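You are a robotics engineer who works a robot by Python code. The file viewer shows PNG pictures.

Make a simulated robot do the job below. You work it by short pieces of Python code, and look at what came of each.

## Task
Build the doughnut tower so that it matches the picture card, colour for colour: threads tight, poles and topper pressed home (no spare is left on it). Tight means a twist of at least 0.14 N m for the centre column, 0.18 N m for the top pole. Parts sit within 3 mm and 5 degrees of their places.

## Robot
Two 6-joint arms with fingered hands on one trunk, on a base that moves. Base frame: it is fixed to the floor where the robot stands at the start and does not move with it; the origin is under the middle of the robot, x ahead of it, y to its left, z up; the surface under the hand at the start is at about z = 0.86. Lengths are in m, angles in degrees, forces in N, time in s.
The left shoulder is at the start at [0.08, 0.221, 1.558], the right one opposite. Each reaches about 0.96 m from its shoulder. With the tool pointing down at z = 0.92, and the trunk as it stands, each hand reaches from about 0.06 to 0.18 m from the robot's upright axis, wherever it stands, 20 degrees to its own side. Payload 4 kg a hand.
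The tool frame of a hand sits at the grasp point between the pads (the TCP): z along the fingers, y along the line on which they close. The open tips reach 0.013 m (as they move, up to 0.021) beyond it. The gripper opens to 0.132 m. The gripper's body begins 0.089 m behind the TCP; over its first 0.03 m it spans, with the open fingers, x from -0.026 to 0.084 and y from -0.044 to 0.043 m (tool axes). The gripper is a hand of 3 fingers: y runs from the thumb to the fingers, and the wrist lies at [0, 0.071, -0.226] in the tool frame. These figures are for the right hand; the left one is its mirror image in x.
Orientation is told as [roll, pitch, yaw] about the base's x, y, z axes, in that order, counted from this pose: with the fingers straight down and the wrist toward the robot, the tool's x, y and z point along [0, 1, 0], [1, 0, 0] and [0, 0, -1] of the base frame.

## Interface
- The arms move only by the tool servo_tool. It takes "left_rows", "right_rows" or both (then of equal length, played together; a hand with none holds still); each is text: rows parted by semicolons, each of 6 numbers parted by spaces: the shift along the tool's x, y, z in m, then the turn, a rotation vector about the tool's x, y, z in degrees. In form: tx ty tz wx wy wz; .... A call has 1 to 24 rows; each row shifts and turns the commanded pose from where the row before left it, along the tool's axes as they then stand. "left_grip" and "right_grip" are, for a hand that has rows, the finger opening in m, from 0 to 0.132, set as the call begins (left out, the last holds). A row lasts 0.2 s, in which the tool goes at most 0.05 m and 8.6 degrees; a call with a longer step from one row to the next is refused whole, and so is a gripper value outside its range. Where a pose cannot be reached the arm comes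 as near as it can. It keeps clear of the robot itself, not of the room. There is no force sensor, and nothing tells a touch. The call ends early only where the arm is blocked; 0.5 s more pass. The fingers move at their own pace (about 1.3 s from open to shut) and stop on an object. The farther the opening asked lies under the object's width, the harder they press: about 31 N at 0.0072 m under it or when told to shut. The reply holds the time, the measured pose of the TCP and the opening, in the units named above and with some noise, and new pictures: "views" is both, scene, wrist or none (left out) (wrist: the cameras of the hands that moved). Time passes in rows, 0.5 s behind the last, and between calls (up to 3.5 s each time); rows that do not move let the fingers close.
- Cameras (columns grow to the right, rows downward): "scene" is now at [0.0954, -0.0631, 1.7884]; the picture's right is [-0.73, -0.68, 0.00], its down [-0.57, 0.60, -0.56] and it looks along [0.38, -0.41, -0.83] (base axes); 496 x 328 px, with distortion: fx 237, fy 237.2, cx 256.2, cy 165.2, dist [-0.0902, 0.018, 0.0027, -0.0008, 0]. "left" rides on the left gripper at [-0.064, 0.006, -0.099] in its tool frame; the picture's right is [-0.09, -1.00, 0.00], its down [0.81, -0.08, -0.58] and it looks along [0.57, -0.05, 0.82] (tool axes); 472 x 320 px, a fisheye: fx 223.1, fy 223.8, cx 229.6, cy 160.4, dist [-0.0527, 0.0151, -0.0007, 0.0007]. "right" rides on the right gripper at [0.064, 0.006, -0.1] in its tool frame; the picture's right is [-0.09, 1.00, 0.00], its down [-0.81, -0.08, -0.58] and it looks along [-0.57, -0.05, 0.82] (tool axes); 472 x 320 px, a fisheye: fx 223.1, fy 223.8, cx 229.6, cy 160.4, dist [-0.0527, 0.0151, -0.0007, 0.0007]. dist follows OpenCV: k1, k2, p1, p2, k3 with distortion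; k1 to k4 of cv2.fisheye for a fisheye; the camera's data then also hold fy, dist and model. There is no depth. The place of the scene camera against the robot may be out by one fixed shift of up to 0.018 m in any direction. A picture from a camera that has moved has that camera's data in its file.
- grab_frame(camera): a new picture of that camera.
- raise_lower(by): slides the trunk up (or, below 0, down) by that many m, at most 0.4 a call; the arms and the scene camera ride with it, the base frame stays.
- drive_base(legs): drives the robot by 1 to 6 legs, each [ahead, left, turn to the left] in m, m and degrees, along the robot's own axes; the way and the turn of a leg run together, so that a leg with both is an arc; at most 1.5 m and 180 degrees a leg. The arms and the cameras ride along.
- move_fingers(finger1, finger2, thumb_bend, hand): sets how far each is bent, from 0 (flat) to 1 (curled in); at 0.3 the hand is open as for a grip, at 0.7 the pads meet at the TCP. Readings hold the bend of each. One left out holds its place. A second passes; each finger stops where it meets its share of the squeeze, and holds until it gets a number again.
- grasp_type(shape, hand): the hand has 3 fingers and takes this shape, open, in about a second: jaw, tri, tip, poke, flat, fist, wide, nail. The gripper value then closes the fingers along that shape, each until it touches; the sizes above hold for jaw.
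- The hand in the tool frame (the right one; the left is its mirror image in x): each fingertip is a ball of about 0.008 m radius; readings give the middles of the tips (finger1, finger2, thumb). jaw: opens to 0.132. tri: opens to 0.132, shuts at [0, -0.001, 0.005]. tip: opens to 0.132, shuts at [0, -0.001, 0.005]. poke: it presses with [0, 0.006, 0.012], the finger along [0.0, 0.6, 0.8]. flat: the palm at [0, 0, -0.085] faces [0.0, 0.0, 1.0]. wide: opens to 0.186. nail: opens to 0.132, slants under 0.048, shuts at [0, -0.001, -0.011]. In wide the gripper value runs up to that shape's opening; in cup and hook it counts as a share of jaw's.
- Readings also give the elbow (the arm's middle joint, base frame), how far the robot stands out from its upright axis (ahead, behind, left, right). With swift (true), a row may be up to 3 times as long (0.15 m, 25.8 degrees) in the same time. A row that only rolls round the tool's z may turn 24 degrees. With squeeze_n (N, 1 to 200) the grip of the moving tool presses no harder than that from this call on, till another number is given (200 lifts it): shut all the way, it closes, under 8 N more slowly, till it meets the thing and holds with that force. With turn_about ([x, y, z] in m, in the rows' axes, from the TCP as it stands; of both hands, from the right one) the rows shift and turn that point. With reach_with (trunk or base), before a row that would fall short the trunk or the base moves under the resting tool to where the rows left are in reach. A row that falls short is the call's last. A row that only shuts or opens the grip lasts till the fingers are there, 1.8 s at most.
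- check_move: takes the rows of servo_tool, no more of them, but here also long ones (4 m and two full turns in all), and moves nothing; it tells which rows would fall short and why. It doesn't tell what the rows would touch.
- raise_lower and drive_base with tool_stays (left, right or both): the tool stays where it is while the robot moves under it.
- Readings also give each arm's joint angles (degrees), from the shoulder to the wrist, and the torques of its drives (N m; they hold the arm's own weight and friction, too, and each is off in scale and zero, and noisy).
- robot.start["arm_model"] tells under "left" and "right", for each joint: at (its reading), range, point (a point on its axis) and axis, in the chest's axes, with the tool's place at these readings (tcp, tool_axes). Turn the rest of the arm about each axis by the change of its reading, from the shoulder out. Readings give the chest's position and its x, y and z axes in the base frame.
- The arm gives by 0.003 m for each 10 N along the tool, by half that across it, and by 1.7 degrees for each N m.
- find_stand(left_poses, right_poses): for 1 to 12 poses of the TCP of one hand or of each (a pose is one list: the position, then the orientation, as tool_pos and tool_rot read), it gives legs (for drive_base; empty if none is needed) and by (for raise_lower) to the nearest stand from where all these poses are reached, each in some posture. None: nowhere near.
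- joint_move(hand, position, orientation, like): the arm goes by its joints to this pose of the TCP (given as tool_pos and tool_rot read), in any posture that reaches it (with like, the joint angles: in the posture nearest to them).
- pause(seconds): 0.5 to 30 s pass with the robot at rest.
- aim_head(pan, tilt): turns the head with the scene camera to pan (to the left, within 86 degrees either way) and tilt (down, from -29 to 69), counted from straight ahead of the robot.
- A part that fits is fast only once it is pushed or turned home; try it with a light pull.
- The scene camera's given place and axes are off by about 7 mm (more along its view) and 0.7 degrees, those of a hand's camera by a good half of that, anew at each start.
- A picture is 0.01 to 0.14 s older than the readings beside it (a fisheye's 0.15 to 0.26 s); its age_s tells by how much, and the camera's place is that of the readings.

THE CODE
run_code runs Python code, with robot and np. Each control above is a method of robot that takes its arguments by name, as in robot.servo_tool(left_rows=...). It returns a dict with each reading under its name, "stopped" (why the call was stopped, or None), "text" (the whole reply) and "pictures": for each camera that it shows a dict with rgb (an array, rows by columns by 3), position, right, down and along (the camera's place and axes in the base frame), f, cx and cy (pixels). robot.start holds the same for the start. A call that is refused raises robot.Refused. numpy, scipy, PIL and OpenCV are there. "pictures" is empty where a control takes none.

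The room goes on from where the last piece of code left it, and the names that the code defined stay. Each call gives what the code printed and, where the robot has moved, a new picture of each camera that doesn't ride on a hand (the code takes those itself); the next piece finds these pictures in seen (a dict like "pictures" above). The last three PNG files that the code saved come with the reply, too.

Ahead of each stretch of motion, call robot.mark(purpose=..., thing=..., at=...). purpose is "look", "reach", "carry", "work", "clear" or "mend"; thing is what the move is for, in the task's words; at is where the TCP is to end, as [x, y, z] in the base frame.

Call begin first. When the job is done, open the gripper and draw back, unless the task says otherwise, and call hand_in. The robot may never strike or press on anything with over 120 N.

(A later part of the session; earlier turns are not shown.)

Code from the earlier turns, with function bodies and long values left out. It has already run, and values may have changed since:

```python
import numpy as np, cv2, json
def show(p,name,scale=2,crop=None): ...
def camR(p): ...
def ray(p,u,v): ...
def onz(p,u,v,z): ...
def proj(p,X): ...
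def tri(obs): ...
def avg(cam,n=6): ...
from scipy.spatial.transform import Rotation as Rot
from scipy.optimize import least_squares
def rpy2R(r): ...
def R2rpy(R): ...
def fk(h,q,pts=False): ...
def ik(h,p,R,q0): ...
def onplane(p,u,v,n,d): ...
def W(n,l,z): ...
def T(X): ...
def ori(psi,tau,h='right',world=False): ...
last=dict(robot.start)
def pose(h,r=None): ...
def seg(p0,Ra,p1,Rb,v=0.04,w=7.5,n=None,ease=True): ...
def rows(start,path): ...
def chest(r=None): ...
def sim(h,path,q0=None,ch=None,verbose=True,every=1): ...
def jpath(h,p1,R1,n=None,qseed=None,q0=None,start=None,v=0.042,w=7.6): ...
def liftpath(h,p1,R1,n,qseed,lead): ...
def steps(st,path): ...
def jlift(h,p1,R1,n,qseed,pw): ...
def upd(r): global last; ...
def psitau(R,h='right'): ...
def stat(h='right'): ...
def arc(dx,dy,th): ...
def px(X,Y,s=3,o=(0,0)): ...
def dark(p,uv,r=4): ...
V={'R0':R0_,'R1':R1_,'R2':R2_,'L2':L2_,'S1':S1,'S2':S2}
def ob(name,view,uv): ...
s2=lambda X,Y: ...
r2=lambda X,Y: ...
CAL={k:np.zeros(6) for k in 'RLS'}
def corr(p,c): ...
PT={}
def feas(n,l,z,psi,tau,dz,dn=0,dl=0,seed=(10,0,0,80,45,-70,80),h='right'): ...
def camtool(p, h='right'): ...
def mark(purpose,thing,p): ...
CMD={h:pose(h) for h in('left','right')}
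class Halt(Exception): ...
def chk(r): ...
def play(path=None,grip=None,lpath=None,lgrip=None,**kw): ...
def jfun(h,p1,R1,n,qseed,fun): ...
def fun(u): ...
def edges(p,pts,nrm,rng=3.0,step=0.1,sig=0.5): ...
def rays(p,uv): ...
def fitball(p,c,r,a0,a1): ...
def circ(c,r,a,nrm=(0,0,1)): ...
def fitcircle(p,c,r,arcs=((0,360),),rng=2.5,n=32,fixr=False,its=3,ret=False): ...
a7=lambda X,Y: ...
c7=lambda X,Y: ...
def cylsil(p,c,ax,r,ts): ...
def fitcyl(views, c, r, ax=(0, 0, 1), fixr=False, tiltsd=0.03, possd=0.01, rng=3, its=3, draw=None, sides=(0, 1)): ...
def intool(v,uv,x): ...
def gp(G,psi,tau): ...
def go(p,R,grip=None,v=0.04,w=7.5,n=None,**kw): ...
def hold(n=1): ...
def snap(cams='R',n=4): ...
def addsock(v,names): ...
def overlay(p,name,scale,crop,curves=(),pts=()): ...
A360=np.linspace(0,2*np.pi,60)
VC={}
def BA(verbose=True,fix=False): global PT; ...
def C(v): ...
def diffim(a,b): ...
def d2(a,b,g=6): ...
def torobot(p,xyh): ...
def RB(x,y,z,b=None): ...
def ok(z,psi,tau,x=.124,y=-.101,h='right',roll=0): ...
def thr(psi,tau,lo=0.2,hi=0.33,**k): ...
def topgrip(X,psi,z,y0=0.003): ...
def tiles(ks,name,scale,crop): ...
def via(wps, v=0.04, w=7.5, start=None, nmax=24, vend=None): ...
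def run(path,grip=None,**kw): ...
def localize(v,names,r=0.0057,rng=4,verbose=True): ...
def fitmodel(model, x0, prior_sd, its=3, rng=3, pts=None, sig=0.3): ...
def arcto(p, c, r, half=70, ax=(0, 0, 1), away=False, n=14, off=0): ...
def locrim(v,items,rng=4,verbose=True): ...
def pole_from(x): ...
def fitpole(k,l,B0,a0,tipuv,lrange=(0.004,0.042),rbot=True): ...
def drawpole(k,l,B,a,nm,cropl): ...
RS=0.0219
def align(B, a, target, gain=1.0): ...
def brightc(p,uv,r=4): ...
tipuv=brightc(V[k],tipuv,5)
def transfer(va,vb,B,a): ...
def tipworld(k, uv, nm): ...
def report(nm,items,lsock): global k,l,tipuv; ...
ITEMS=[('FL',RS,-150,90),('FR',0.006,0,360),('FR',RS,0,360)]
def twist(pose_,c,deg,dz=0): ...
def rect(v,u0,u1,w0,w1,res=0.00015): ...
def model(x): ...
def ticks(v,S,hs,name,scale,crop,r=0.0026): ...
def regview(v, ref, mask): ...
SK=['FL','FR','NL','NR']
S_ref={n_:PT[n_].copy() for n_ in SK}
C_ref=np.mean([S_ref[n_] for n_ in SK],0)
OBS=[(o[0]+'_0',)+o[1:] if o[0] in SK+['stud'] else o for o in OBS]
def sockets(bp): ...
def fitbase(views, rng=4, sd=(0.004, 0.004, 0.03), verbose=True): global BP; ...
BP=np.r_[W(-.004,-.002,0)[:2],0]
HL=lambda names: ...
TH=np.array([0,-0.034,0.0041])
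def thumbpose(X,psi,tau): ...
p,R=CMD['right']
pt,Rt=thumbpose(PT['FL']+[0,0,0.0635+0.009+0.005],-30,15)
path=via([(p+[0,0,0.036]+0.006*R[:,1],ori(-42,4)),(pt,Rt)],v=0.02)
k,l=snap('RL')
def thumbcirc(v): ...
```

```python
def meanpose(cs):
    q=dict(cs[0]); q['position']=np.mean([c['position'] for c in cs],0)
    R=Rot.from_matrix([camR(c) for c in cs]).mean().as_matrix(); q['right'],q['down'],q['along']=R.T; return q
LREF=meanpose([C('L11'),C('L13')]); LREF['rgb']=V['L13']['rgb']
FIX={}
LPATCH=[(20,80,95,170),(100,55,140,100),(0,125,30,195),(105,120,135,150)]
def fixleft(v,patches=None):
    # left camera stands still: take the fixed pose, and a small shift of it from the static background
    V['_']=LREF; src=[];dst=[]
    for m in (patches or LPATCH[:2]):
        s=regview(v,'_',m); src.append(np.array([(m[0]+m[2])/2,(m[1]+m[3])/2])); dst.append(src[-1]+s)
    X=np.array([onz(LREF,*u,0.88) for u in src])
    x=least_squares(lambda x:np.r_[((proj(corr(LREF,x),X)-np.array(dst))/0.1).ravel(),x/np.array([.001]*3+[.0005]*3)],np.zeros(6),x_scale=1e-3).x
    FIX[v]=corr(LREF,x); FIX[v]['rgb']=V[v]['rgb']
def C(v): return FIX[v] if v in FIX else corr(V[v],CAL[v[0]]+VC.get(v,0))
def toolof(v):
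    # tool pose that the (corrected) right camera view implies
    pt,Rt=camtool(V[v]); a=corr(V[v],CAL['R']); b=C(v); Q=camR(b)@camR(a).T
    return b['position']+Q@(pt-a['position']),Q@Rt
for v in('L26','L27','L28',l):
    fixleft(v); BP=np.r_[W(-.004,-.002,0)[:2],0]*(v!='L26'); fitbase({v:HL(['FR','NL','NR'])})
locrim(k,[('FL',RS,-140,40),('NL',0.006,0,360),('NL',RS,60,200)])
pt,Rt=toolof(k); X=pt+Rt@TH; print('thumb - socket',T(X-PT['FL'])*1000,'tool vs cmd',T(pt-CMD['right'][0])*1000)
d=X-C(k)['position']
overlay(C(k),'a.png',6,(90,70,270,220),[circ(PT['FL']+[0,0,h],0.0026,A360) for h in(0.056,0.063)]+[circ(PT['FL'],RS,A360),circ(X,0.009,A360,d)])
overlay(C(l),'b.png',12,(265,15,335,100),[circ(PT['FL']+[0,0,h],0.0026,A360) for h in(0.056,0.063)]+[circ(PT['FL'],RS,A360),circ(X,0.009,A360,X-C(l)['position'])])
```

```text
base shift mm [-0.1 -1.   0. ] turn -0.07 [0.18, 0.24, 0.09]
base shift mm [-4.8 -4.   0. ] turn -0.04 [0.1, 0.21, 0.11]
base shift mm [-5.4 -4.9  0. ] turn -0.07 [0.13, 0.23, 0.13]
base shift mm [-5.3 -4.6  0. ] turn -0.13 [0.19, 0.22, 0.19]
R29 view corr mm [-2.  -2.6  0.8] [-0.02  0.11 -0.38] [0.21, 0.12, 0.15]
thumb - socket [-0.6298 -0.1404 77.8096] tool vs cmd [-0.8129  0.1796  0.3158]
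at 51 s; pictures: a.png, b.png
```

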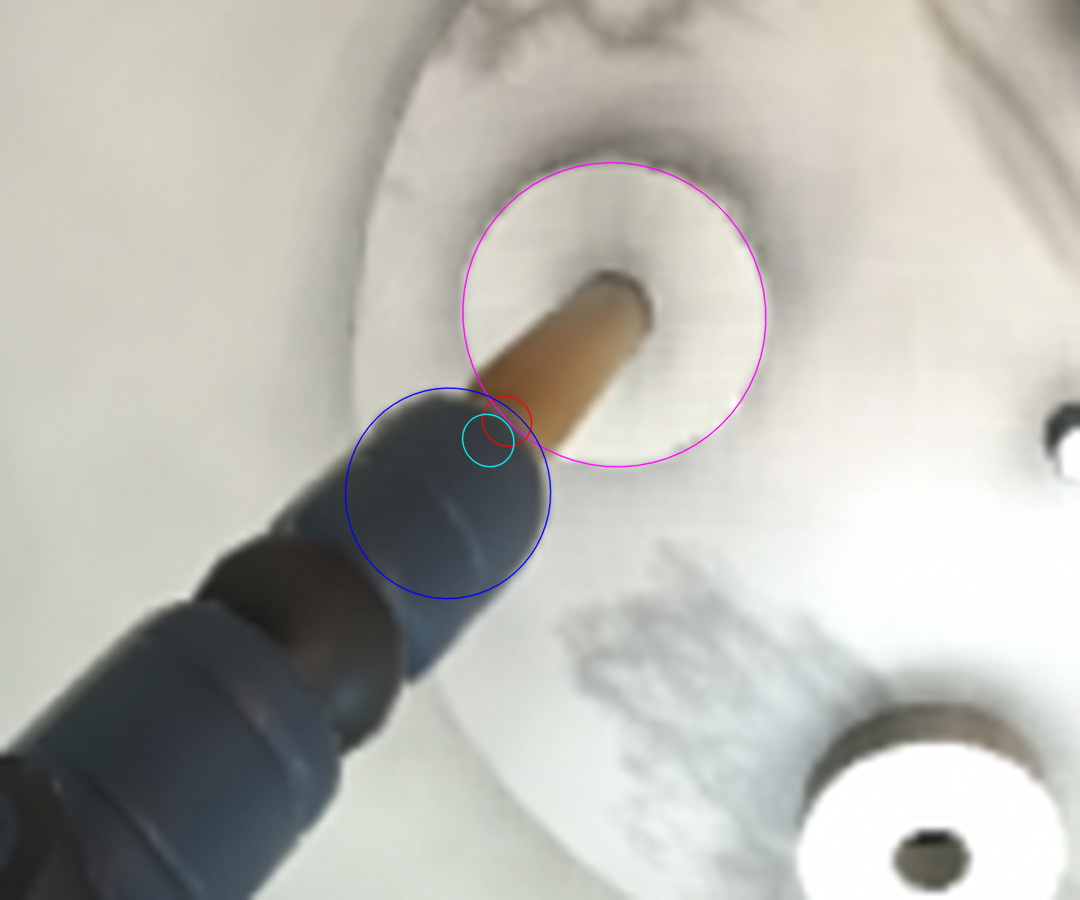

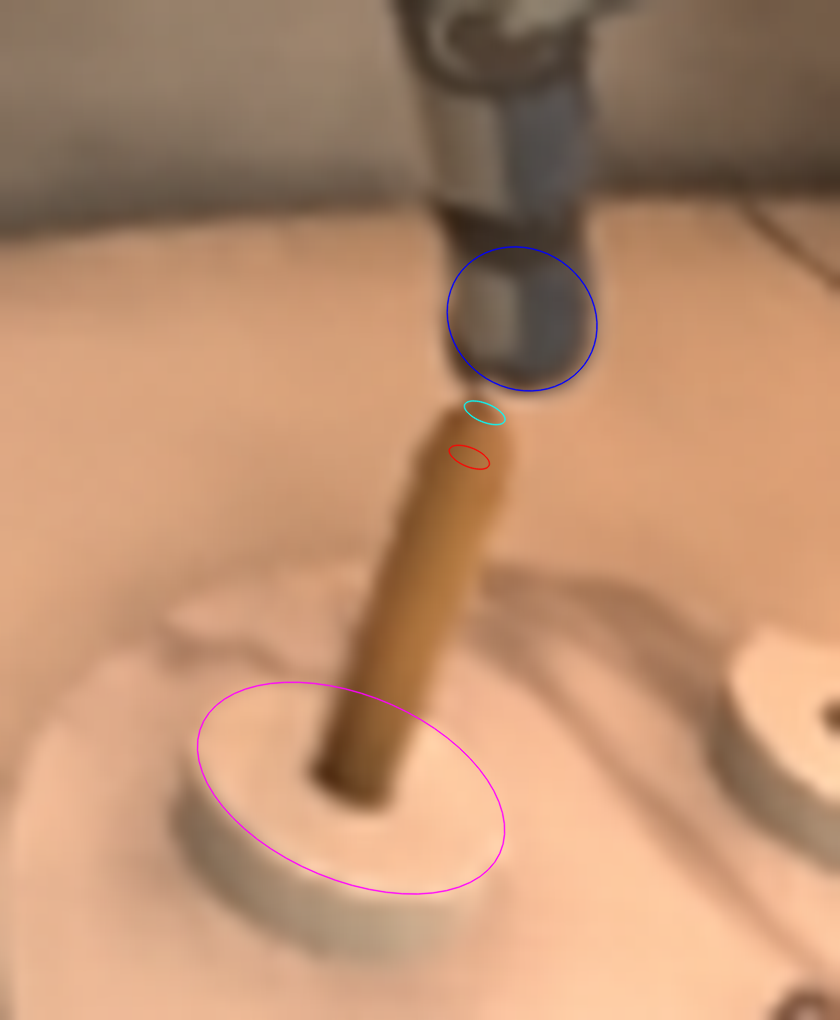

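```python
def setcam(v):
    # replace the noisy camera data by the commanded pose (for use when nothing is pressed)
    pt,Rt=camtool(V[v]); pc,Rc=CMD['right']; Q=Rc@Rt.T; p=V[v]
    p['position']=pc+Q@(p['position']-pt)
    for a in('right','down','along'): p[a]=Q@p[a]
TQ0=np.array(last['right_joint torques'])
def force():
    t=np.array(last['right_joint torques']); cp,cR=chest(); q=np.array(last['right_joint angles']); p,_,J=fk('right',q,True)
    return (TQ0[1]-t[1])/np.hypot(*(p-J[1])[:2]),(TQ0[3]-t[3])/np.hypot(*(p-J[3])[:2])
def presslook(nm,items,crop=(265,15,335,100)):
    global k,l
    k,l=snap('RL'); fixleft(l); locrim(k,items,rng=5,verbose=False)
    pt,Rt=toolof(k); tp=np.array(last['right_fingertips'][2]); X=pt+Rt@tp
    print(k,'F',np.round(force(),1),'thumb',tp,'thumb centre - socket',(T(X-PT[nm])*1000).round(1))
    overlay(C(k),'a.png',6,(90,70,270,220),[circ(PT[nm]+[0,0,h],0.0026,A360) for h in(0.056,0.063)]+[circ(PT[nm],RS,A360),circ(X,0.009,A360,X-C(k)['position'])])
    overlay(C(l),'b.png',12,crop,[circ(PT[nm]+[0,0,h],0.0026,A360) for h in(0.056,0.063)]+[circ(PT[nm],RS,A360),circ(X,0.009,A360,X-C(l)['position'])])
p,R=CMD['right']; p=p+W(0.0006,0,0)
play([(p+[0,0,-z],R) for z in(0.003,0.006,0.009,0.012,0.014,0.015)]); stat()
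IT2=[('FL',RS,-140,40),('NL',0.006,0,360),('NL',RS,60,200)]
presslook('FL',IT2)
```

```text
right T [ 0.8912 -0.083   0.9633] psi,tau,roll [-30.3  15.4  -0.9] err mm [0.9 1.6 7.7] deg [ 0.58 -0.8  -0.3 ] gap 0.0509 q [-24.6, 33.4, 0.0, 68.9, 13.7, -60.9, 137.4] chest z 1.4357 t 52.3
R30 F [13.2  9. ] thumb [-0.0001 -0.034   0.0041] thumb centre - socket [ 0.3  0.  70.7]
at 52 s; pictures: scene, a.png, b.png
```

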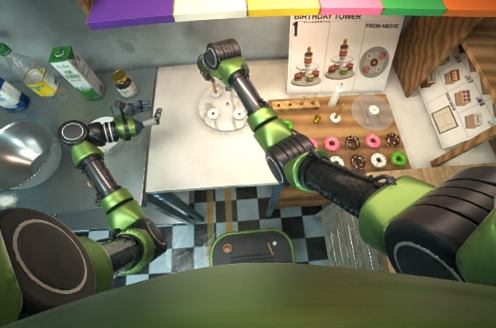

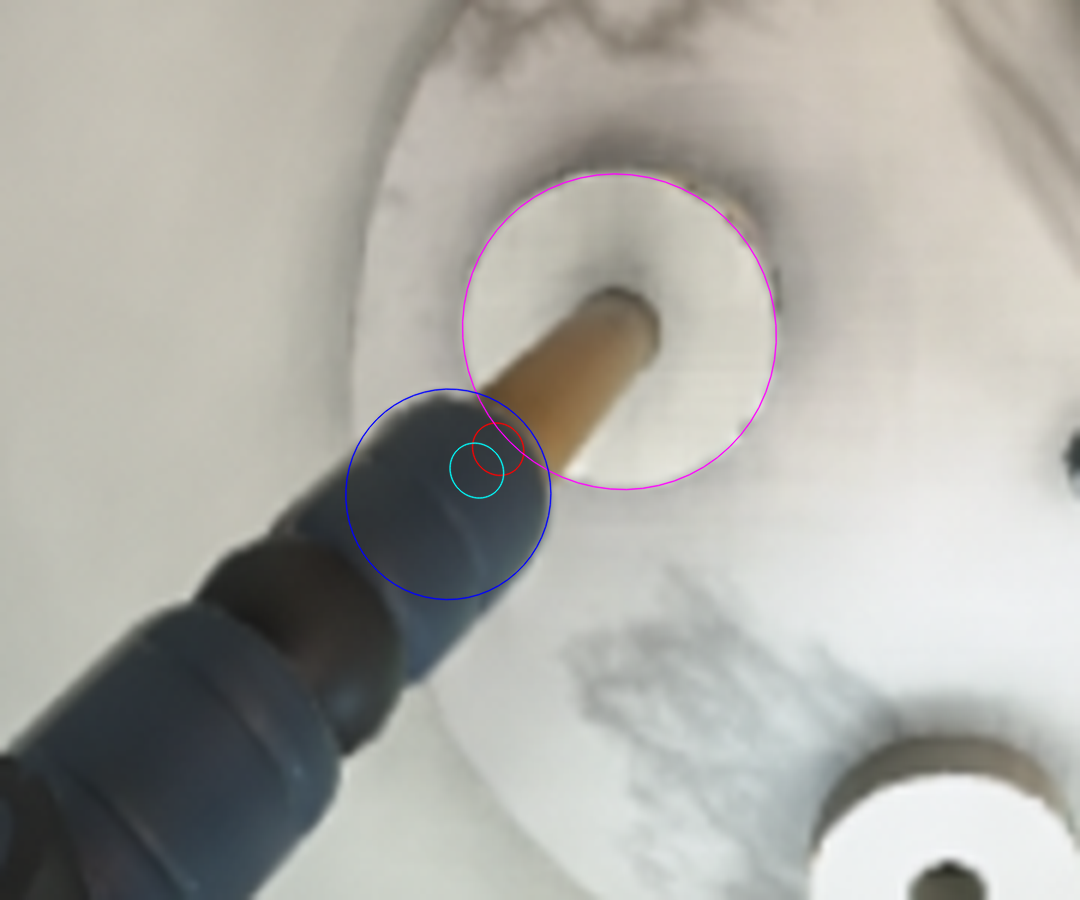

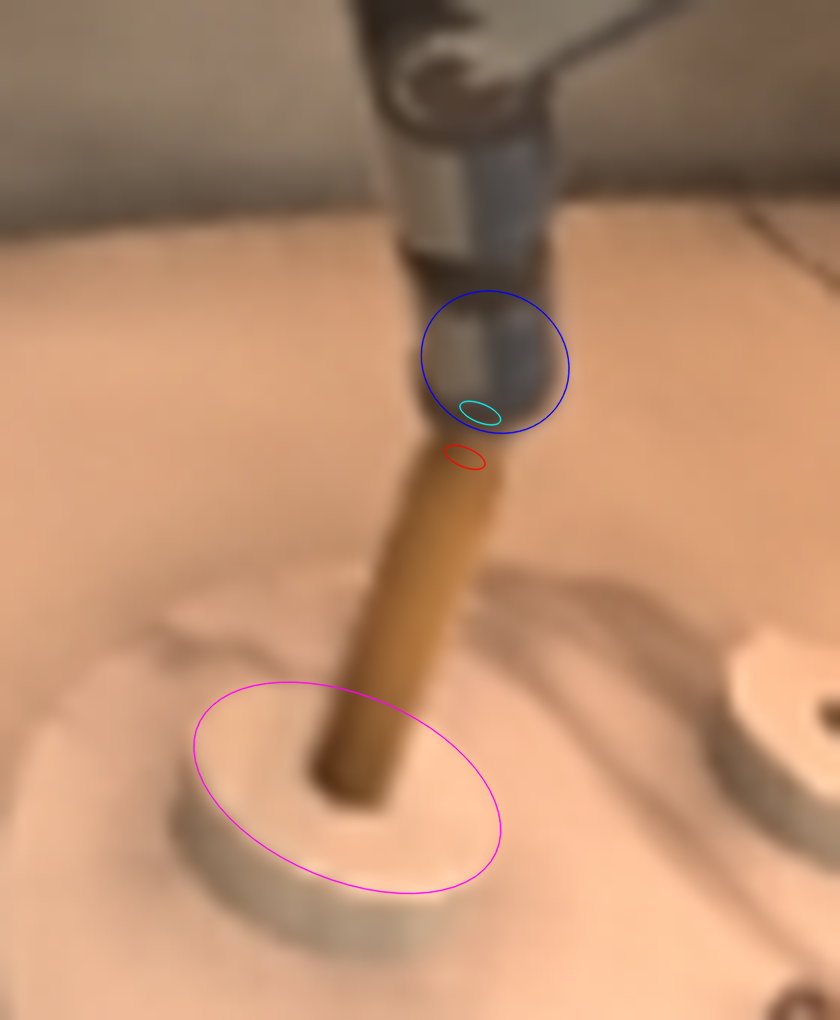

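```python
p,R=CMD['right']
play([(p+[0,0,-z],R) for z in(0.002,0.004,0.006,0.008)]); stat()
presslook('FL',IT2)
```

```text
right T [ 0.8917 -0.0817  0.9619] psi,tau,roll [-30.3  15.8  -2. ] err mm [ 1.4  2.9 14.3] deg [ 1.33 -1.7  -0.31] gap 0.0499 q [-24.5, 33.3, 0.0, 68.5, 14.4, -59.6, 136.9] chest z 1.4376 t 53.7
R31 F [23.6 16.7] thumb [-0.0004 -0.0322  0.003 ] thumb centre - socket [ 0.4  0.9 70.8]
at 54 s; pictures: scene, a.png, b.png
```

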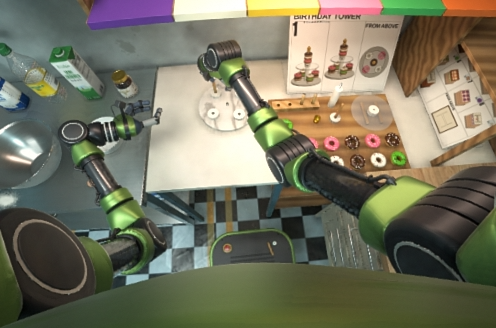

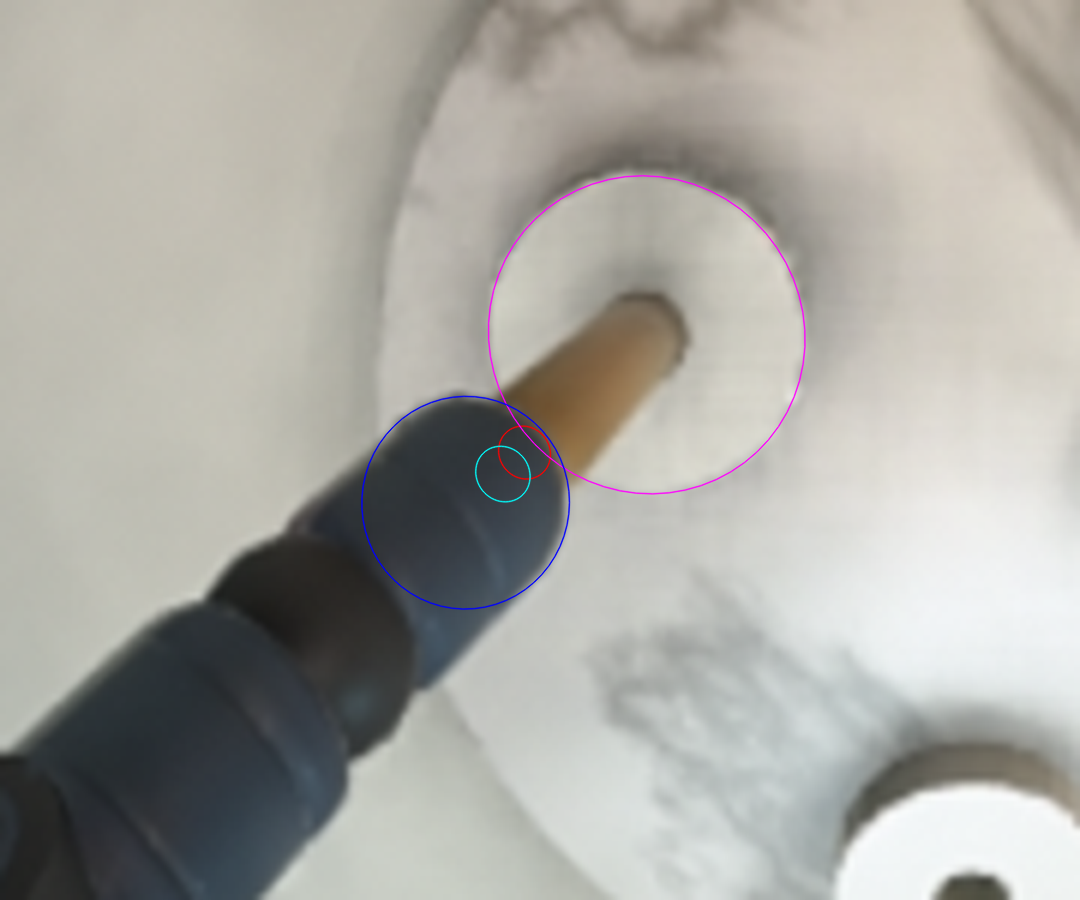

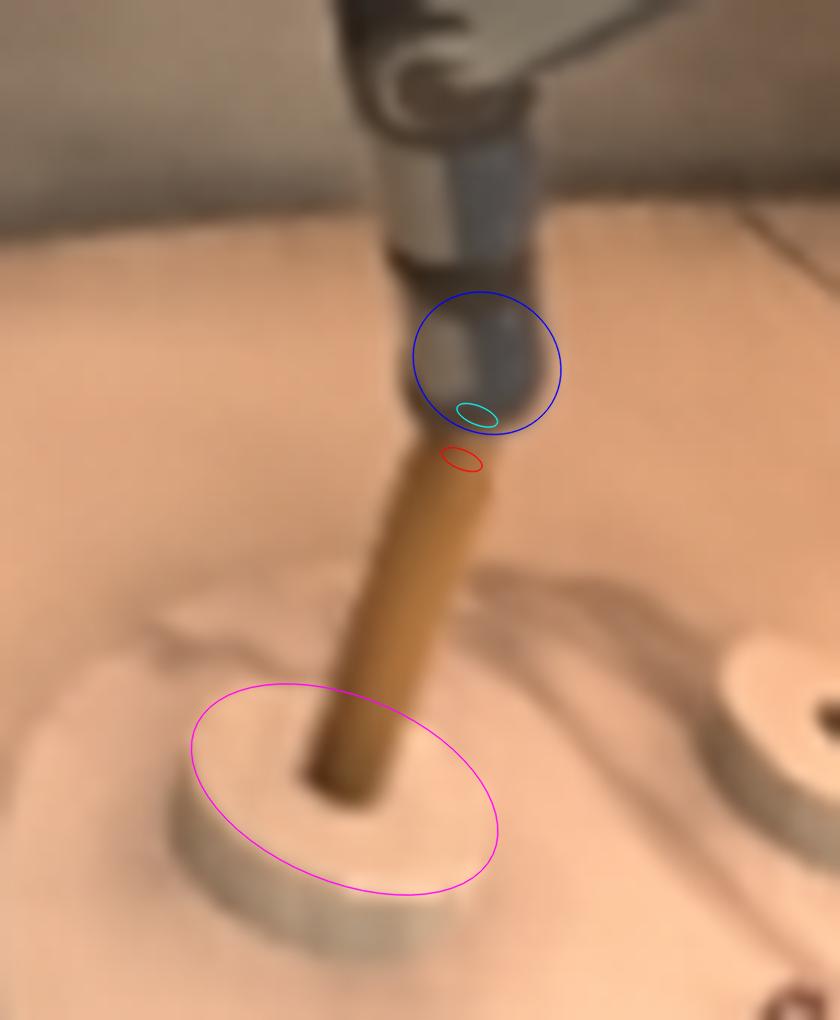

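```python
p,R=CMD['right']
def gripose(S,psi,z,roll=0,y0=0.003):
    R=ori(psi,0)
    if roll: R=Rot.from_rotvec(np.radians(roll)*R[:,0]).as_matrix()@R
    return np.array([S[0],S[1],z])-R@np.array([0,y0,0.004])-[0,0,0.004],R
print(psitau(gripose(PT['FL'],-35,0.94,5)[1]))
pg,Rg=gripose(PT['FL'],-35,0.938,0)
path=via([(p+[0,0,0.026],R),(pg+[0,0,0.034],Rg)],v=0.02)
run(path); stat()
r=upd(robot.raise_lower(by=-0.05,tool_stays='both')); chk(r); stat(); stat('left')
k,l=snap('RL')
show(V[k],'a.png',3); show(V[l],'b.png',3)
```

```text
(np.float64(-34.99999999999999), np.float64(5.090693131664722e-16), np.float64(-5.0))
right T [ 0.9091 -0.0525  0.9732] psi,tau,roll [-35.3   0.1  -0.2] err mm [-0.1  0.6  1.2] deg [ 0.11 -0.2  -0.3 ] gap 0.0509 q [-22.7, 46.4, 0.0, 49.2, 22.7, -61.7, 143.4] chest z 1.435 t 55.4
right T [ 0.91   -0.0518  0.9735] psi,tau,roll [-35.3   0.1  -0.3] err mm [0.7 1.2 1.5] deg [ 0.19 -0.25 -0.3 ] gap 0.0509 q [-22.7, 47.0, 0.0, 55.9, 21.4, -68.4, 146.4] chest z 1.3893 t 56.7
left T [0.7688 0.1413 1.0096] psi,tau,roll [-30.   64.1   0.1] err mm [1.  1.3 0.4] deg [ 0.05  0.09 -0.1 ] gap 0.0302 q [31.8, 7.1, 0.0, 104.2, 76.1, -110.3, 33.2] chest z 1.3893 t 56.7
at 57 s; pictures: scene, a.png, b.png
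```

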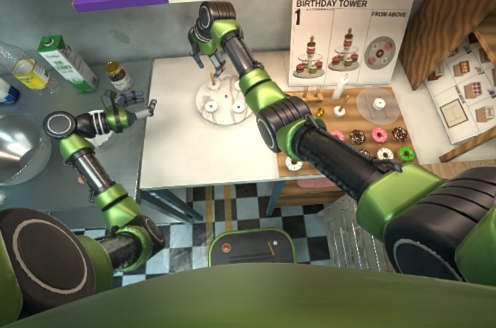

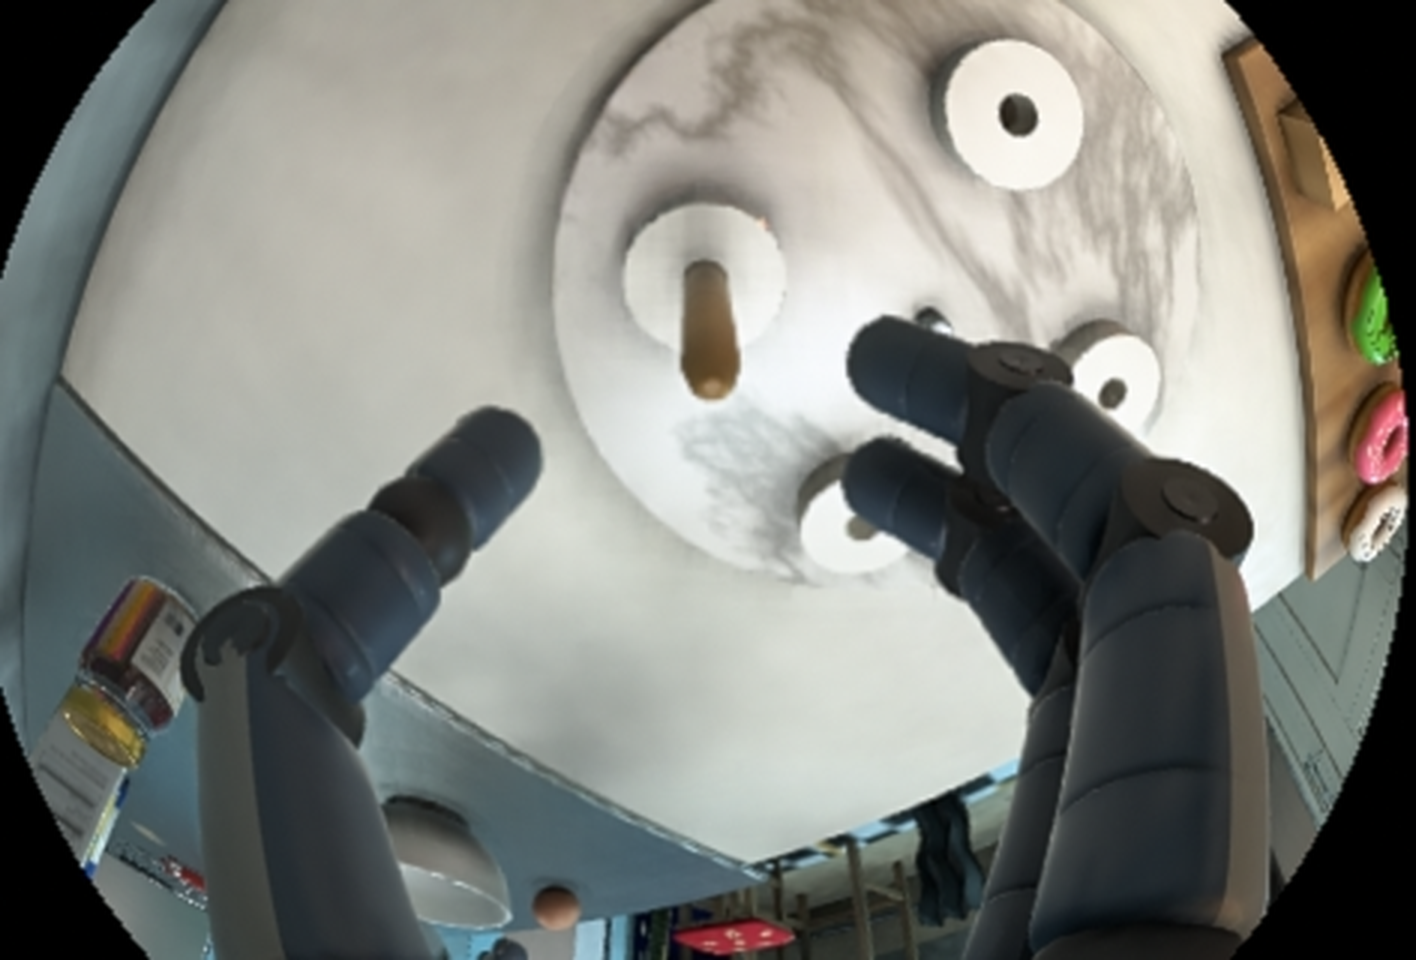

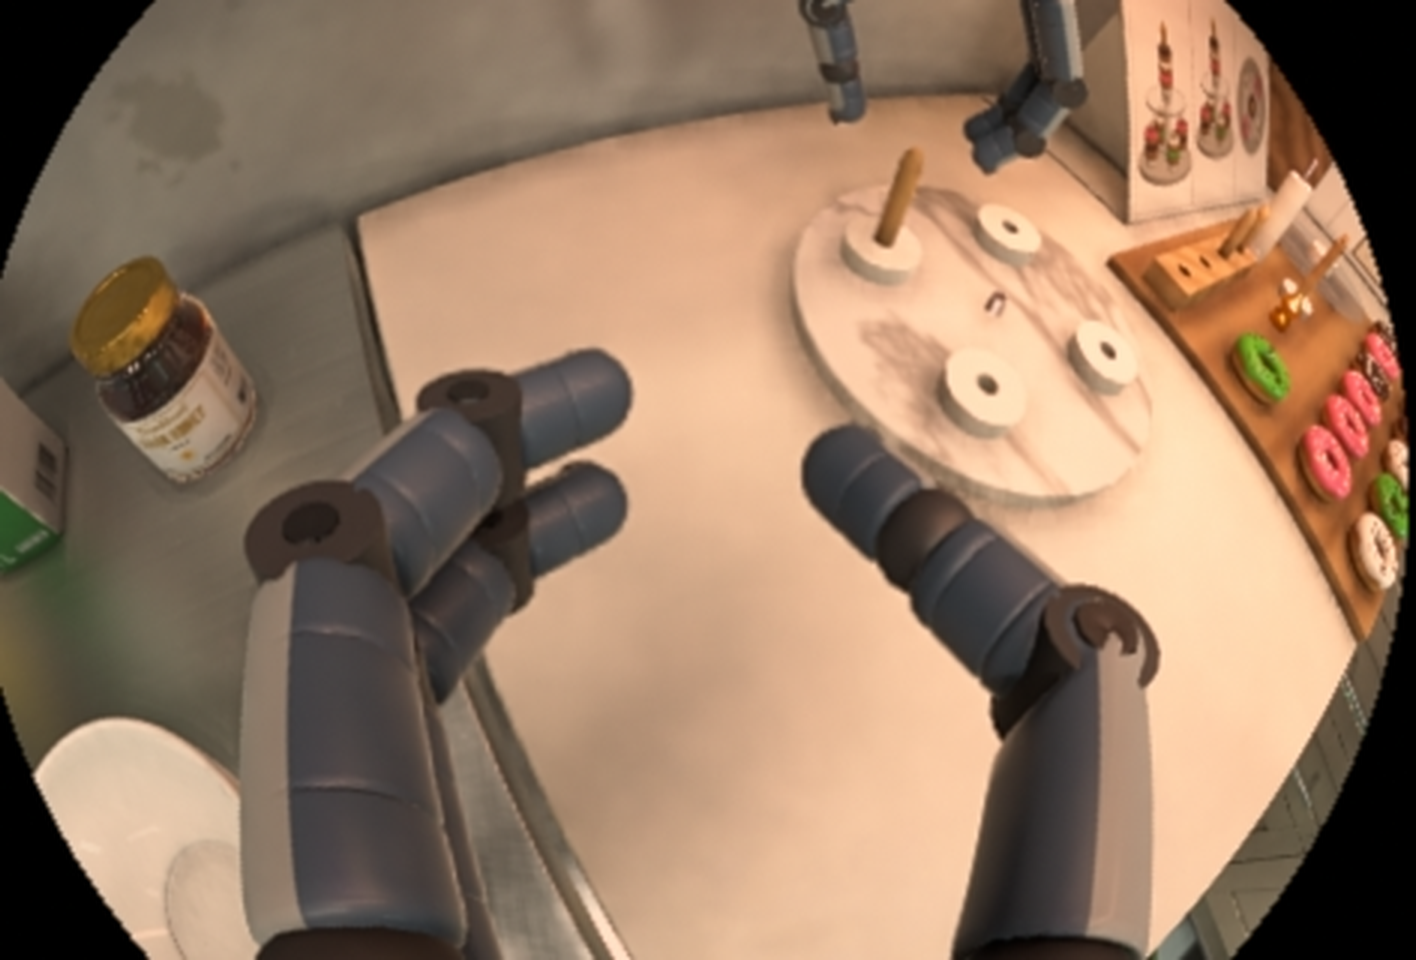

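```python
def fittip(l,nm,h0=0.062,k=None,tipuv=None):
    pl_=C(l); S=PT[nm]
    def shape(x):
        a=np.array([x[0],x[1],1.]);a/=np.linalg.norm(a); return S+[x[3],x[4],0],a,x[2]
    def model(x):
        B,a,h=shape(x); o=[(pl_,X) for X in cylsil(pl_,B,a,0.0058+x[5],np.linspace(0.01,h-0.014,12))]
        c=B+a*(h-0.0035); d=c-pl_['position']; d/=np.linalg.norm(d); e=np.cross(d,a); e/=np.linalg.norm(e); u=np.cross(e,d)
        t=np.radians(np.linspace(-50,50,11)); o.append((pl_,c+(0.0037+x[5])*(np.outer(np.cos(t),u)+np.outer(np.sin(t),e))))
        return o
    pts=(lambda x:[(C(k),shape(x)[0]+shape(x)[1]*x[2],tipuv,0.3)]) if k else None
    x,res,E=fitmodel(model,[0,0,h0,0,0,0],[.02,.02,.01,.0004,.0004,.0005],pts=pts,rng=3,its=4)
    print(l,nm,'tip h %.1f'%(x[2]*1000),'tilt',np.degrees(T([x[0],x[1],0])[:2]).round(1),res); return x[2]
for v in('L28',l):
    fixleft(v); fitbase({v:HL(['FR','NL','NR'])}); fittip(v,'FL')
setcam(k); locrim(k,[('FL',RS,-140,40),('FR',0.006,0,360),('FR',RS,0,360)])
tipuv=brightc(V[k],px(713,387),3.5); fittip(l,'FL',k=k,tipuv=tipuv)
pt,Rt=toolof(k); off=pt-CMD['right'][0]; print('tool-cmd',T(off)*1000)
pg,Rg=gripose(PT['FL'],-35,0.938,0); pg=pg-off*[1,1,0]
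go(pg,Rg,0.022,v=0.015)
play(hold(),0.0,squeeze_n=2); stat(); print(last['right_fingertips'],last['right_joint torques'])
ka,la=snap('RL'); TQ0=np.array(last['right_joint torques'])
play([(pg+[0,0,z],Rg) for z in(0.002,0.004,0.006)]); stat(); print(last['right_fingertips'],force())
kb,lb=snap('RL')
tiles([ka,kb],'a.png',6,(180,70,285,200)); tiles([la,lb],'b.png',10,(265,20,335,105))
```

```text
base shift mm [-5.4 -4.9  0. ] turn -0.07 [0.13, 0.23, 0.13]
L28 FL tip h 64.0 tilt [-0.1 -0.1] [0.1, 0.09, 0.09]
base shift mm [-5.6 -4.4  0. ] turn -0.15 [0.15, 0.18, 0.16]
L32 FL tip h 61.1 tilt [1.2 0.6] [0.48, 0.23, 0.35]
R32 view corr mm [-0.5  1.2 -0.6] [-0.03 -0.09  0.23] [0.42, 0.21, 0.18]
L32 FL tip h 63.2 tilt [-1.3  2.2] [0.49, 0.13, 0.42]
tool-cmd [-0.4876  1.3379 -0.5691]
right T [ 0.9103 -0.052   0.9376] psi,tau,roll [-35.3   0.1  -0.3] err mm [ 0.9  2.1 -0.4] deg [ 0.19 -0.25 -0.3 ] gap 0.0006 q [-22.6, 46.6, 0.0, 50.8, 22.4, -63.3, 144.0] chest z 1.3894 t 59.3
[[0.0116, 0.0102, 0.0058], [-0.0112, 0.008, 0.0055], [0.0004, -0.01, 0.0042]] [-0.65, 22.1, -0.83, 6.68, 0.43, 0.34, 0.2]
right T [ 0.9098 -0.053   0.9426] psi,tau,roll [-35.3   0.1  -0.3] err mm [ 0.4  1.2 -1.4] deg [ 0.19 -0.25 -0.3 ] gap 0.0 q [-22.6, 46.3, 0.0, 52.2, 22.2, -64.4, 144.5] chest z 1.3893 t 60.2
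[[0.0121, 0.0096, 0.006], [-0.0121, 0.0059, 0.0045], [-0.0001, -0.0092, 0.005]] (np.float64(-2.2545570538421793), np.float64(-2.7702326997790228))
at 60 s; pictures: scene, a.png, b.png
```

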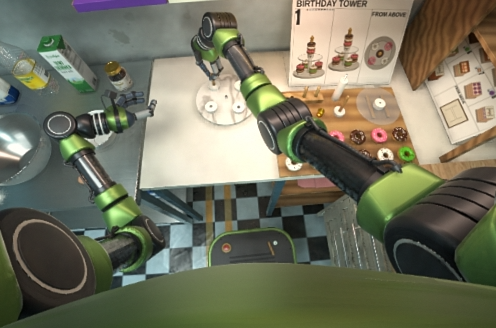

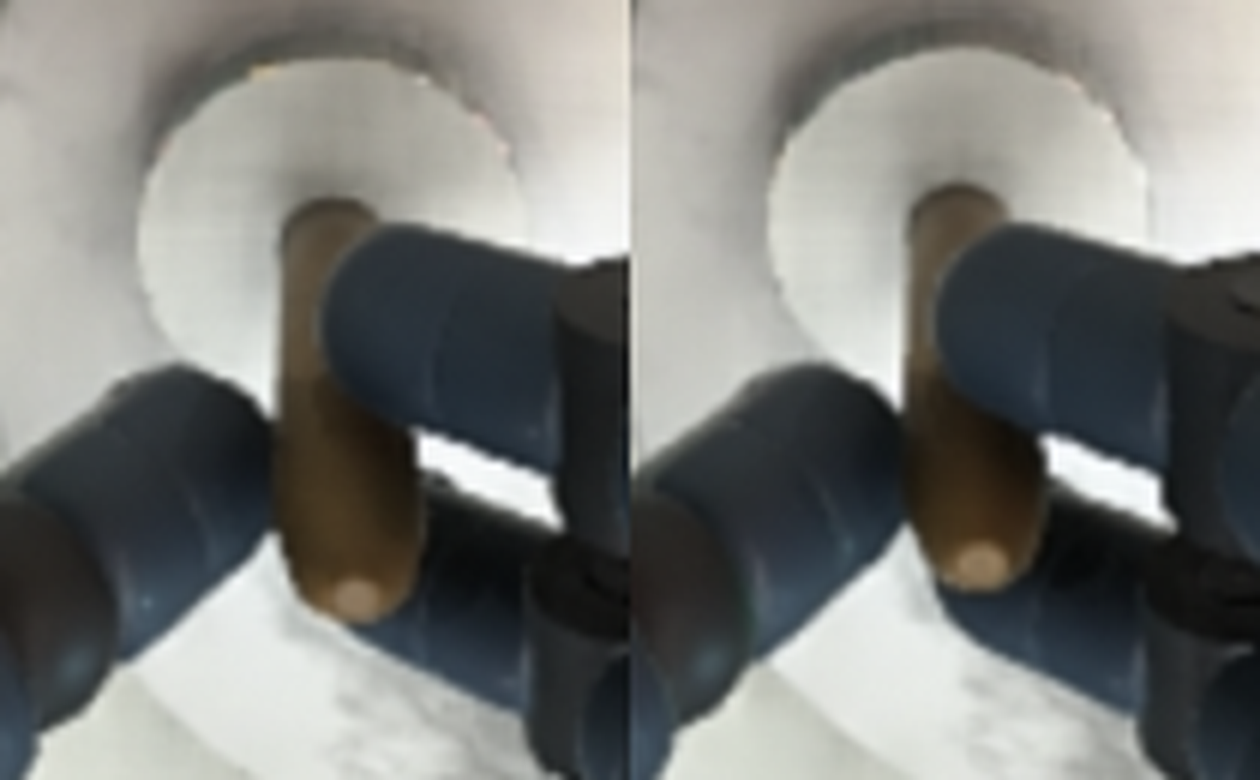

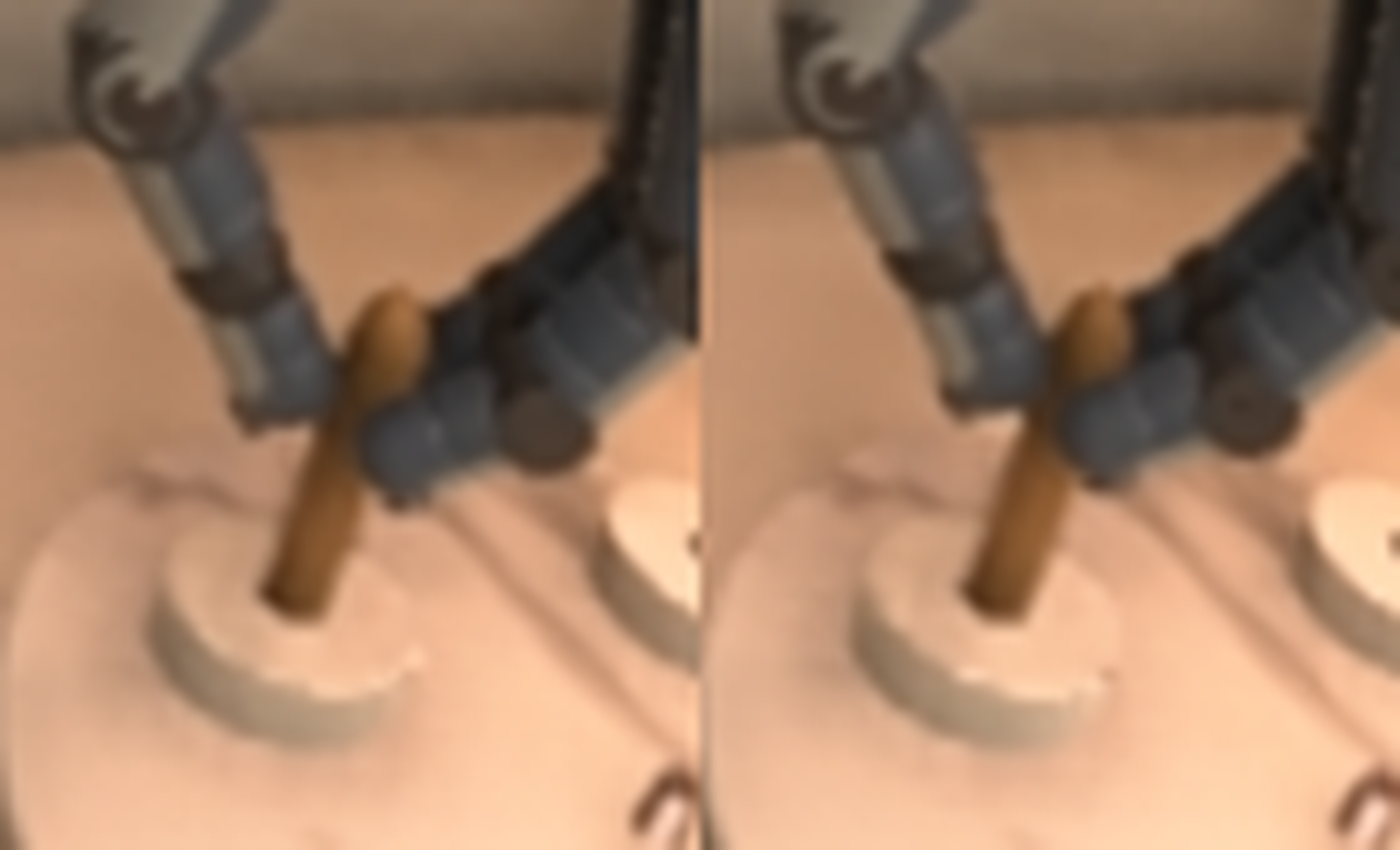

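```python
p,R=CMD['right']
mark('clear','second pole',p+[0,0,0.03])
play(hold(),0.026,squeeze_n=8)
pg,Rg=gripose(W(.8198,-.3855,0),-30,0.934,-5)
mark('reach','third pole',pg)
path=via([(p+[0,0,0.028],R),(pg+W(0.005,0.03,0.042),Rg),(pg+[0,0,0.022],Rg)],v=0.035)
for a_,b_ in path: print(T(a_))
run(path); stat()
k=snap('R'); setcam(k)
PT['h2']=PT['h1']+W(0,-0.045,0); PT['h1'][2]=PT['h2'][2]=0.8925
c,ax,r_,sd=fitcyl([(C(k),-0.022,0.012)],W(.8198,-.3855,.92),0.0059,fixr=True,tiltsd=0.005,possd=0.001); print(T(c),sd)
for nm in('h1','h2'):
    cc,rr,sd=fitcircle(C(k),PT[nm],0.0066,rng=3); print(nm,T(cc),rr,sd)
overlay(C(k),'a.png',5,(110,40,340,220),cylsil(C(k),W(.8198,-.3855,.92),np.array([0,0,1.]),0.0059,np.linspace(-.028,.016,10))+[circ(W(.8198,-.3855,.9478),.0017,A360),circ(PT['h2'],.0066,A360)])
```

```text
[ 0.9094 -0.0541  0.9623]
[ 0.9092 -0.0551  0.9723]
[ 0.9057 -0.0667  0.9732]
[ 0.8988 -0.0895  0.9739]
[ 0.8895 -0.1209  0.9744]
[ 0.8785 -0.1583  0.9749]
[ 0.8667 -0.1992  0.9752]
[ 0.8549 -0.2409  0.9754]
[ 0.844  -0.2809  0.9756]
[ 0.8347 -0.3165  0.9757]
[ 0.828  -0.3453  0.9757]
[ 0.8237 -0.3685  0.9685]
[ 0.8215 -0.3826  0.9557]
right T [ 0.8203 -0.3822  0.9554] psi,tau,roll [-30.2  -0.1   4.8] err mm [-1.1  0.4 -0.3] deg [ 0.22 -0.01 -0.21] gap 0.0266 q [7.6, 26.2, 0.0, 90.3, 32.7, -99.4, 123.2] chest z 1.3878 t 64.3
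[ 0.8192 -0.3878  0.92  ] 0.1685314956451932
h1 [ 0.822  -0.2985  0.8925] 0.005479188498697881 0.6958577080820049
h2 [ 0.8206 -0.3435  0.8925] 0.006495623127748315 0.8884402643856606
at 64 s; pictures: scene, a.png
```

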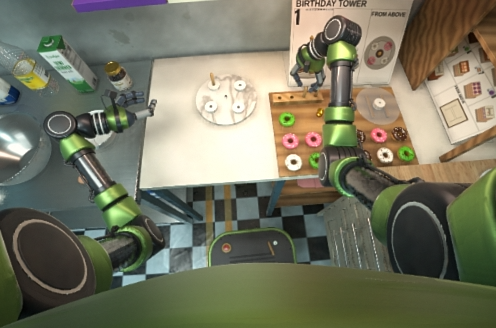

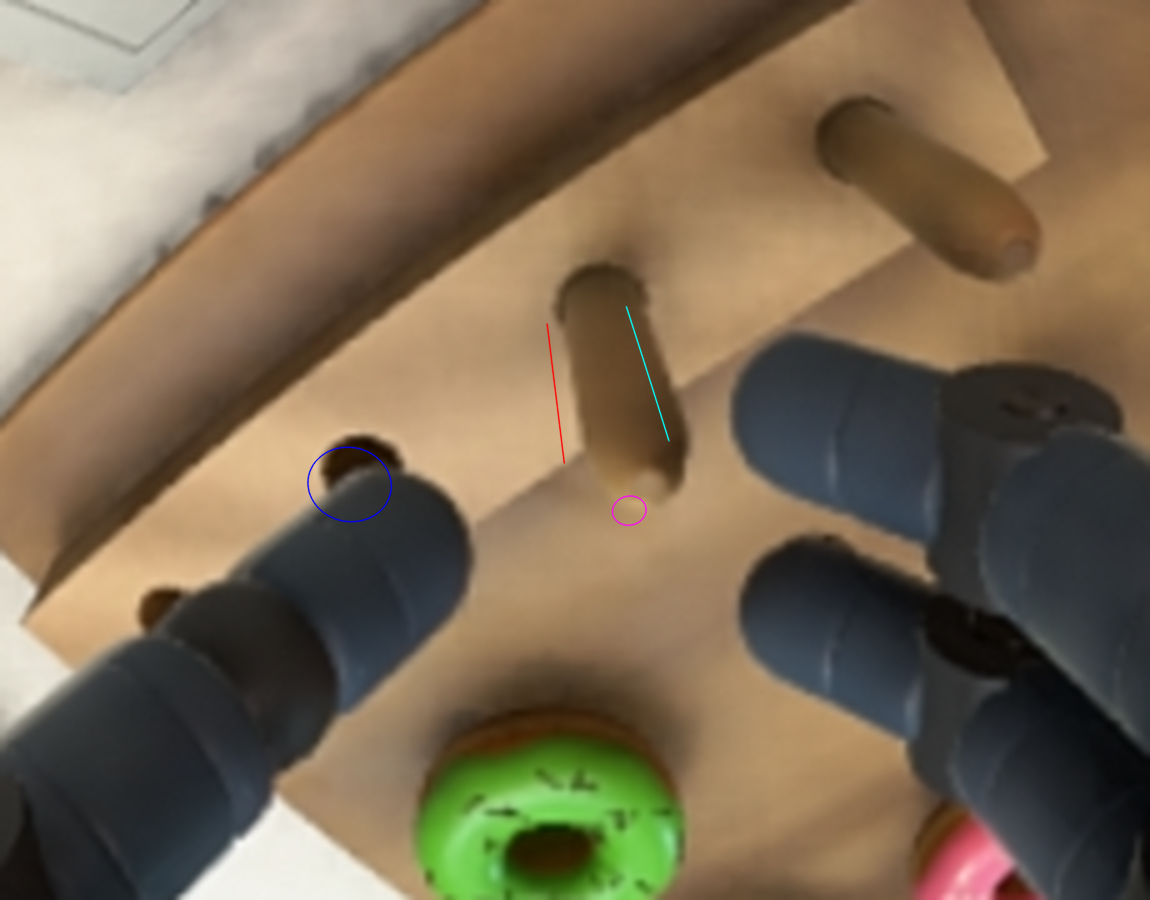

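```python
def rackpole(k,X,uv):
    p=C(k); c,r_,sd=fitcircle(p,np.r_[X[:2],0.8925],0.0066,arcs=((-110,50),),fixr=True,rng=5,its=4)
    t=onz(p,*brightc(V[k],uv,3.5),0.9478); print('hole',T(c),sd,'tip',T(t)); return (c+t)/2
X=rackpole(k,W(.821,-.388,0),px(650,485,5,(110,40)))
pg,Rg=gripose(X,-30,0.934,-5)
go(pg,Rg,v=0.012); stat()
ka=snap('R')
play(hold(),0.0,squeeze_n=6); print(last['right_fingertips'])
kb=snap('R')
tiles([ka,kb],'a.png',6,(180,70,285,200))
```

```text
hole [ 0.8203 -0.3884  0.8925] 0.1694298510515484 tip [ 0.8197 -0.3865  0.9478]
right T [ 0.8207 -0.3851  0.9333] psi,tau,roll [-30.2   0.    4.9] err mm [-1.  -0.5 -0.4] deg [ 0.09 -0.05 -0.2 ] gap 0.0266 q [7.7, 25.2, 0.0, 88.0, 32.4, -96.6, 121.3] chest z 1.3878 t 65.4
[[0.0122, 0.0071, 0.0035], [-0.0124, 0.0064, 0.0041], [0.0006, -0.01, 0.0036]]
at 67 s; pictures: scene, a.png
```

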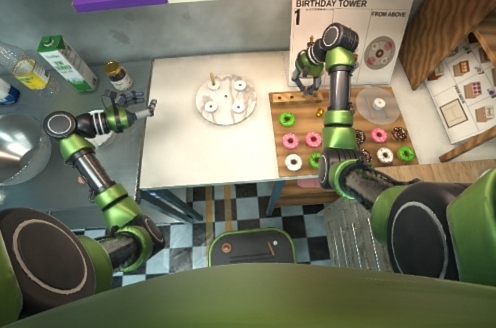

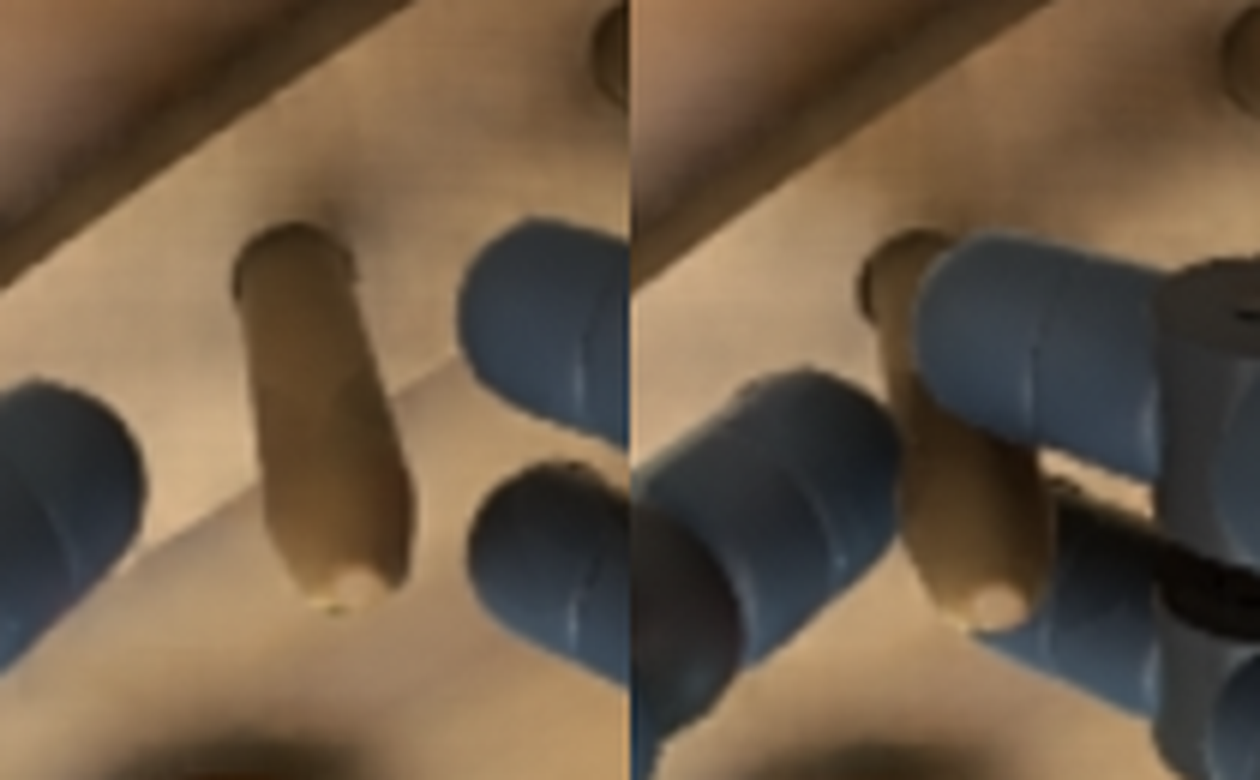

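```python
def carrypole(nm,thing,psi=-30):
    p,R=CMD['right']; pb,Rb=gripose(PT[nm],psi,0.964,-5)
    mark('carry',thing,gripose(PT[nm],psi,0.936,-5)[0])
    d=(p-pb)*[1,1,0]; d/=np.linalg.norm(d)
    run(via([(p+[0,0,0.022],R),(p+[0,0,0.040]-0.004*d,R),(pb+0.03*d+[0,0,0.009],Rb),(pb,Rb)],v=0.033)); stat(); print(last['right_fingertips'])
carrypole('FR','third pole')
k,l=snap('RL'); setcam(k); fixleft(l); fitbase({l:HL(['NL','NR'])+[('FL',RS,100,250)]})
locrim(k,[('FR',RS,-150,70)])
overlay(C(k),'a.png',7,(170,60,290,190),[circ(PT['FR'],0.006,A360),circ(PT['FR'],RS,A360)]); overlay(C(l),'b.png',12,(305,10,375,100),[circ(PT['FR'],0.006,A360),circ(PT['FR'],RS,A360)])
```

```text
right T [ 0.898  -0.1506  0.964 ] psi,tau,roll [-30.3   0.1   4.9] err mm [1.5 1.  0.3] deg [ 0.04 -0.14 -0.29] gap 0.002 q [-15.3, 42.0, 0.0, 64.6, 24.0, -80.6, 137.2] chest z 1.3891 t 70.0
[[0.0123, 0.0071, 0.0051], [-0.0111, 0.0064, 0.0047], [0.0001, -0.0089, 0.0031]]
base shift mm [-5.9 -4.6  0. ] turn 0.2 [0.27, 0.17, 0.28]
R38 view corr mm [-0.5 -0.8  1.5] [-0.01  0.02  0.  ] [0.27]
at 70 s; pictures: scene, a.png, b.png
```

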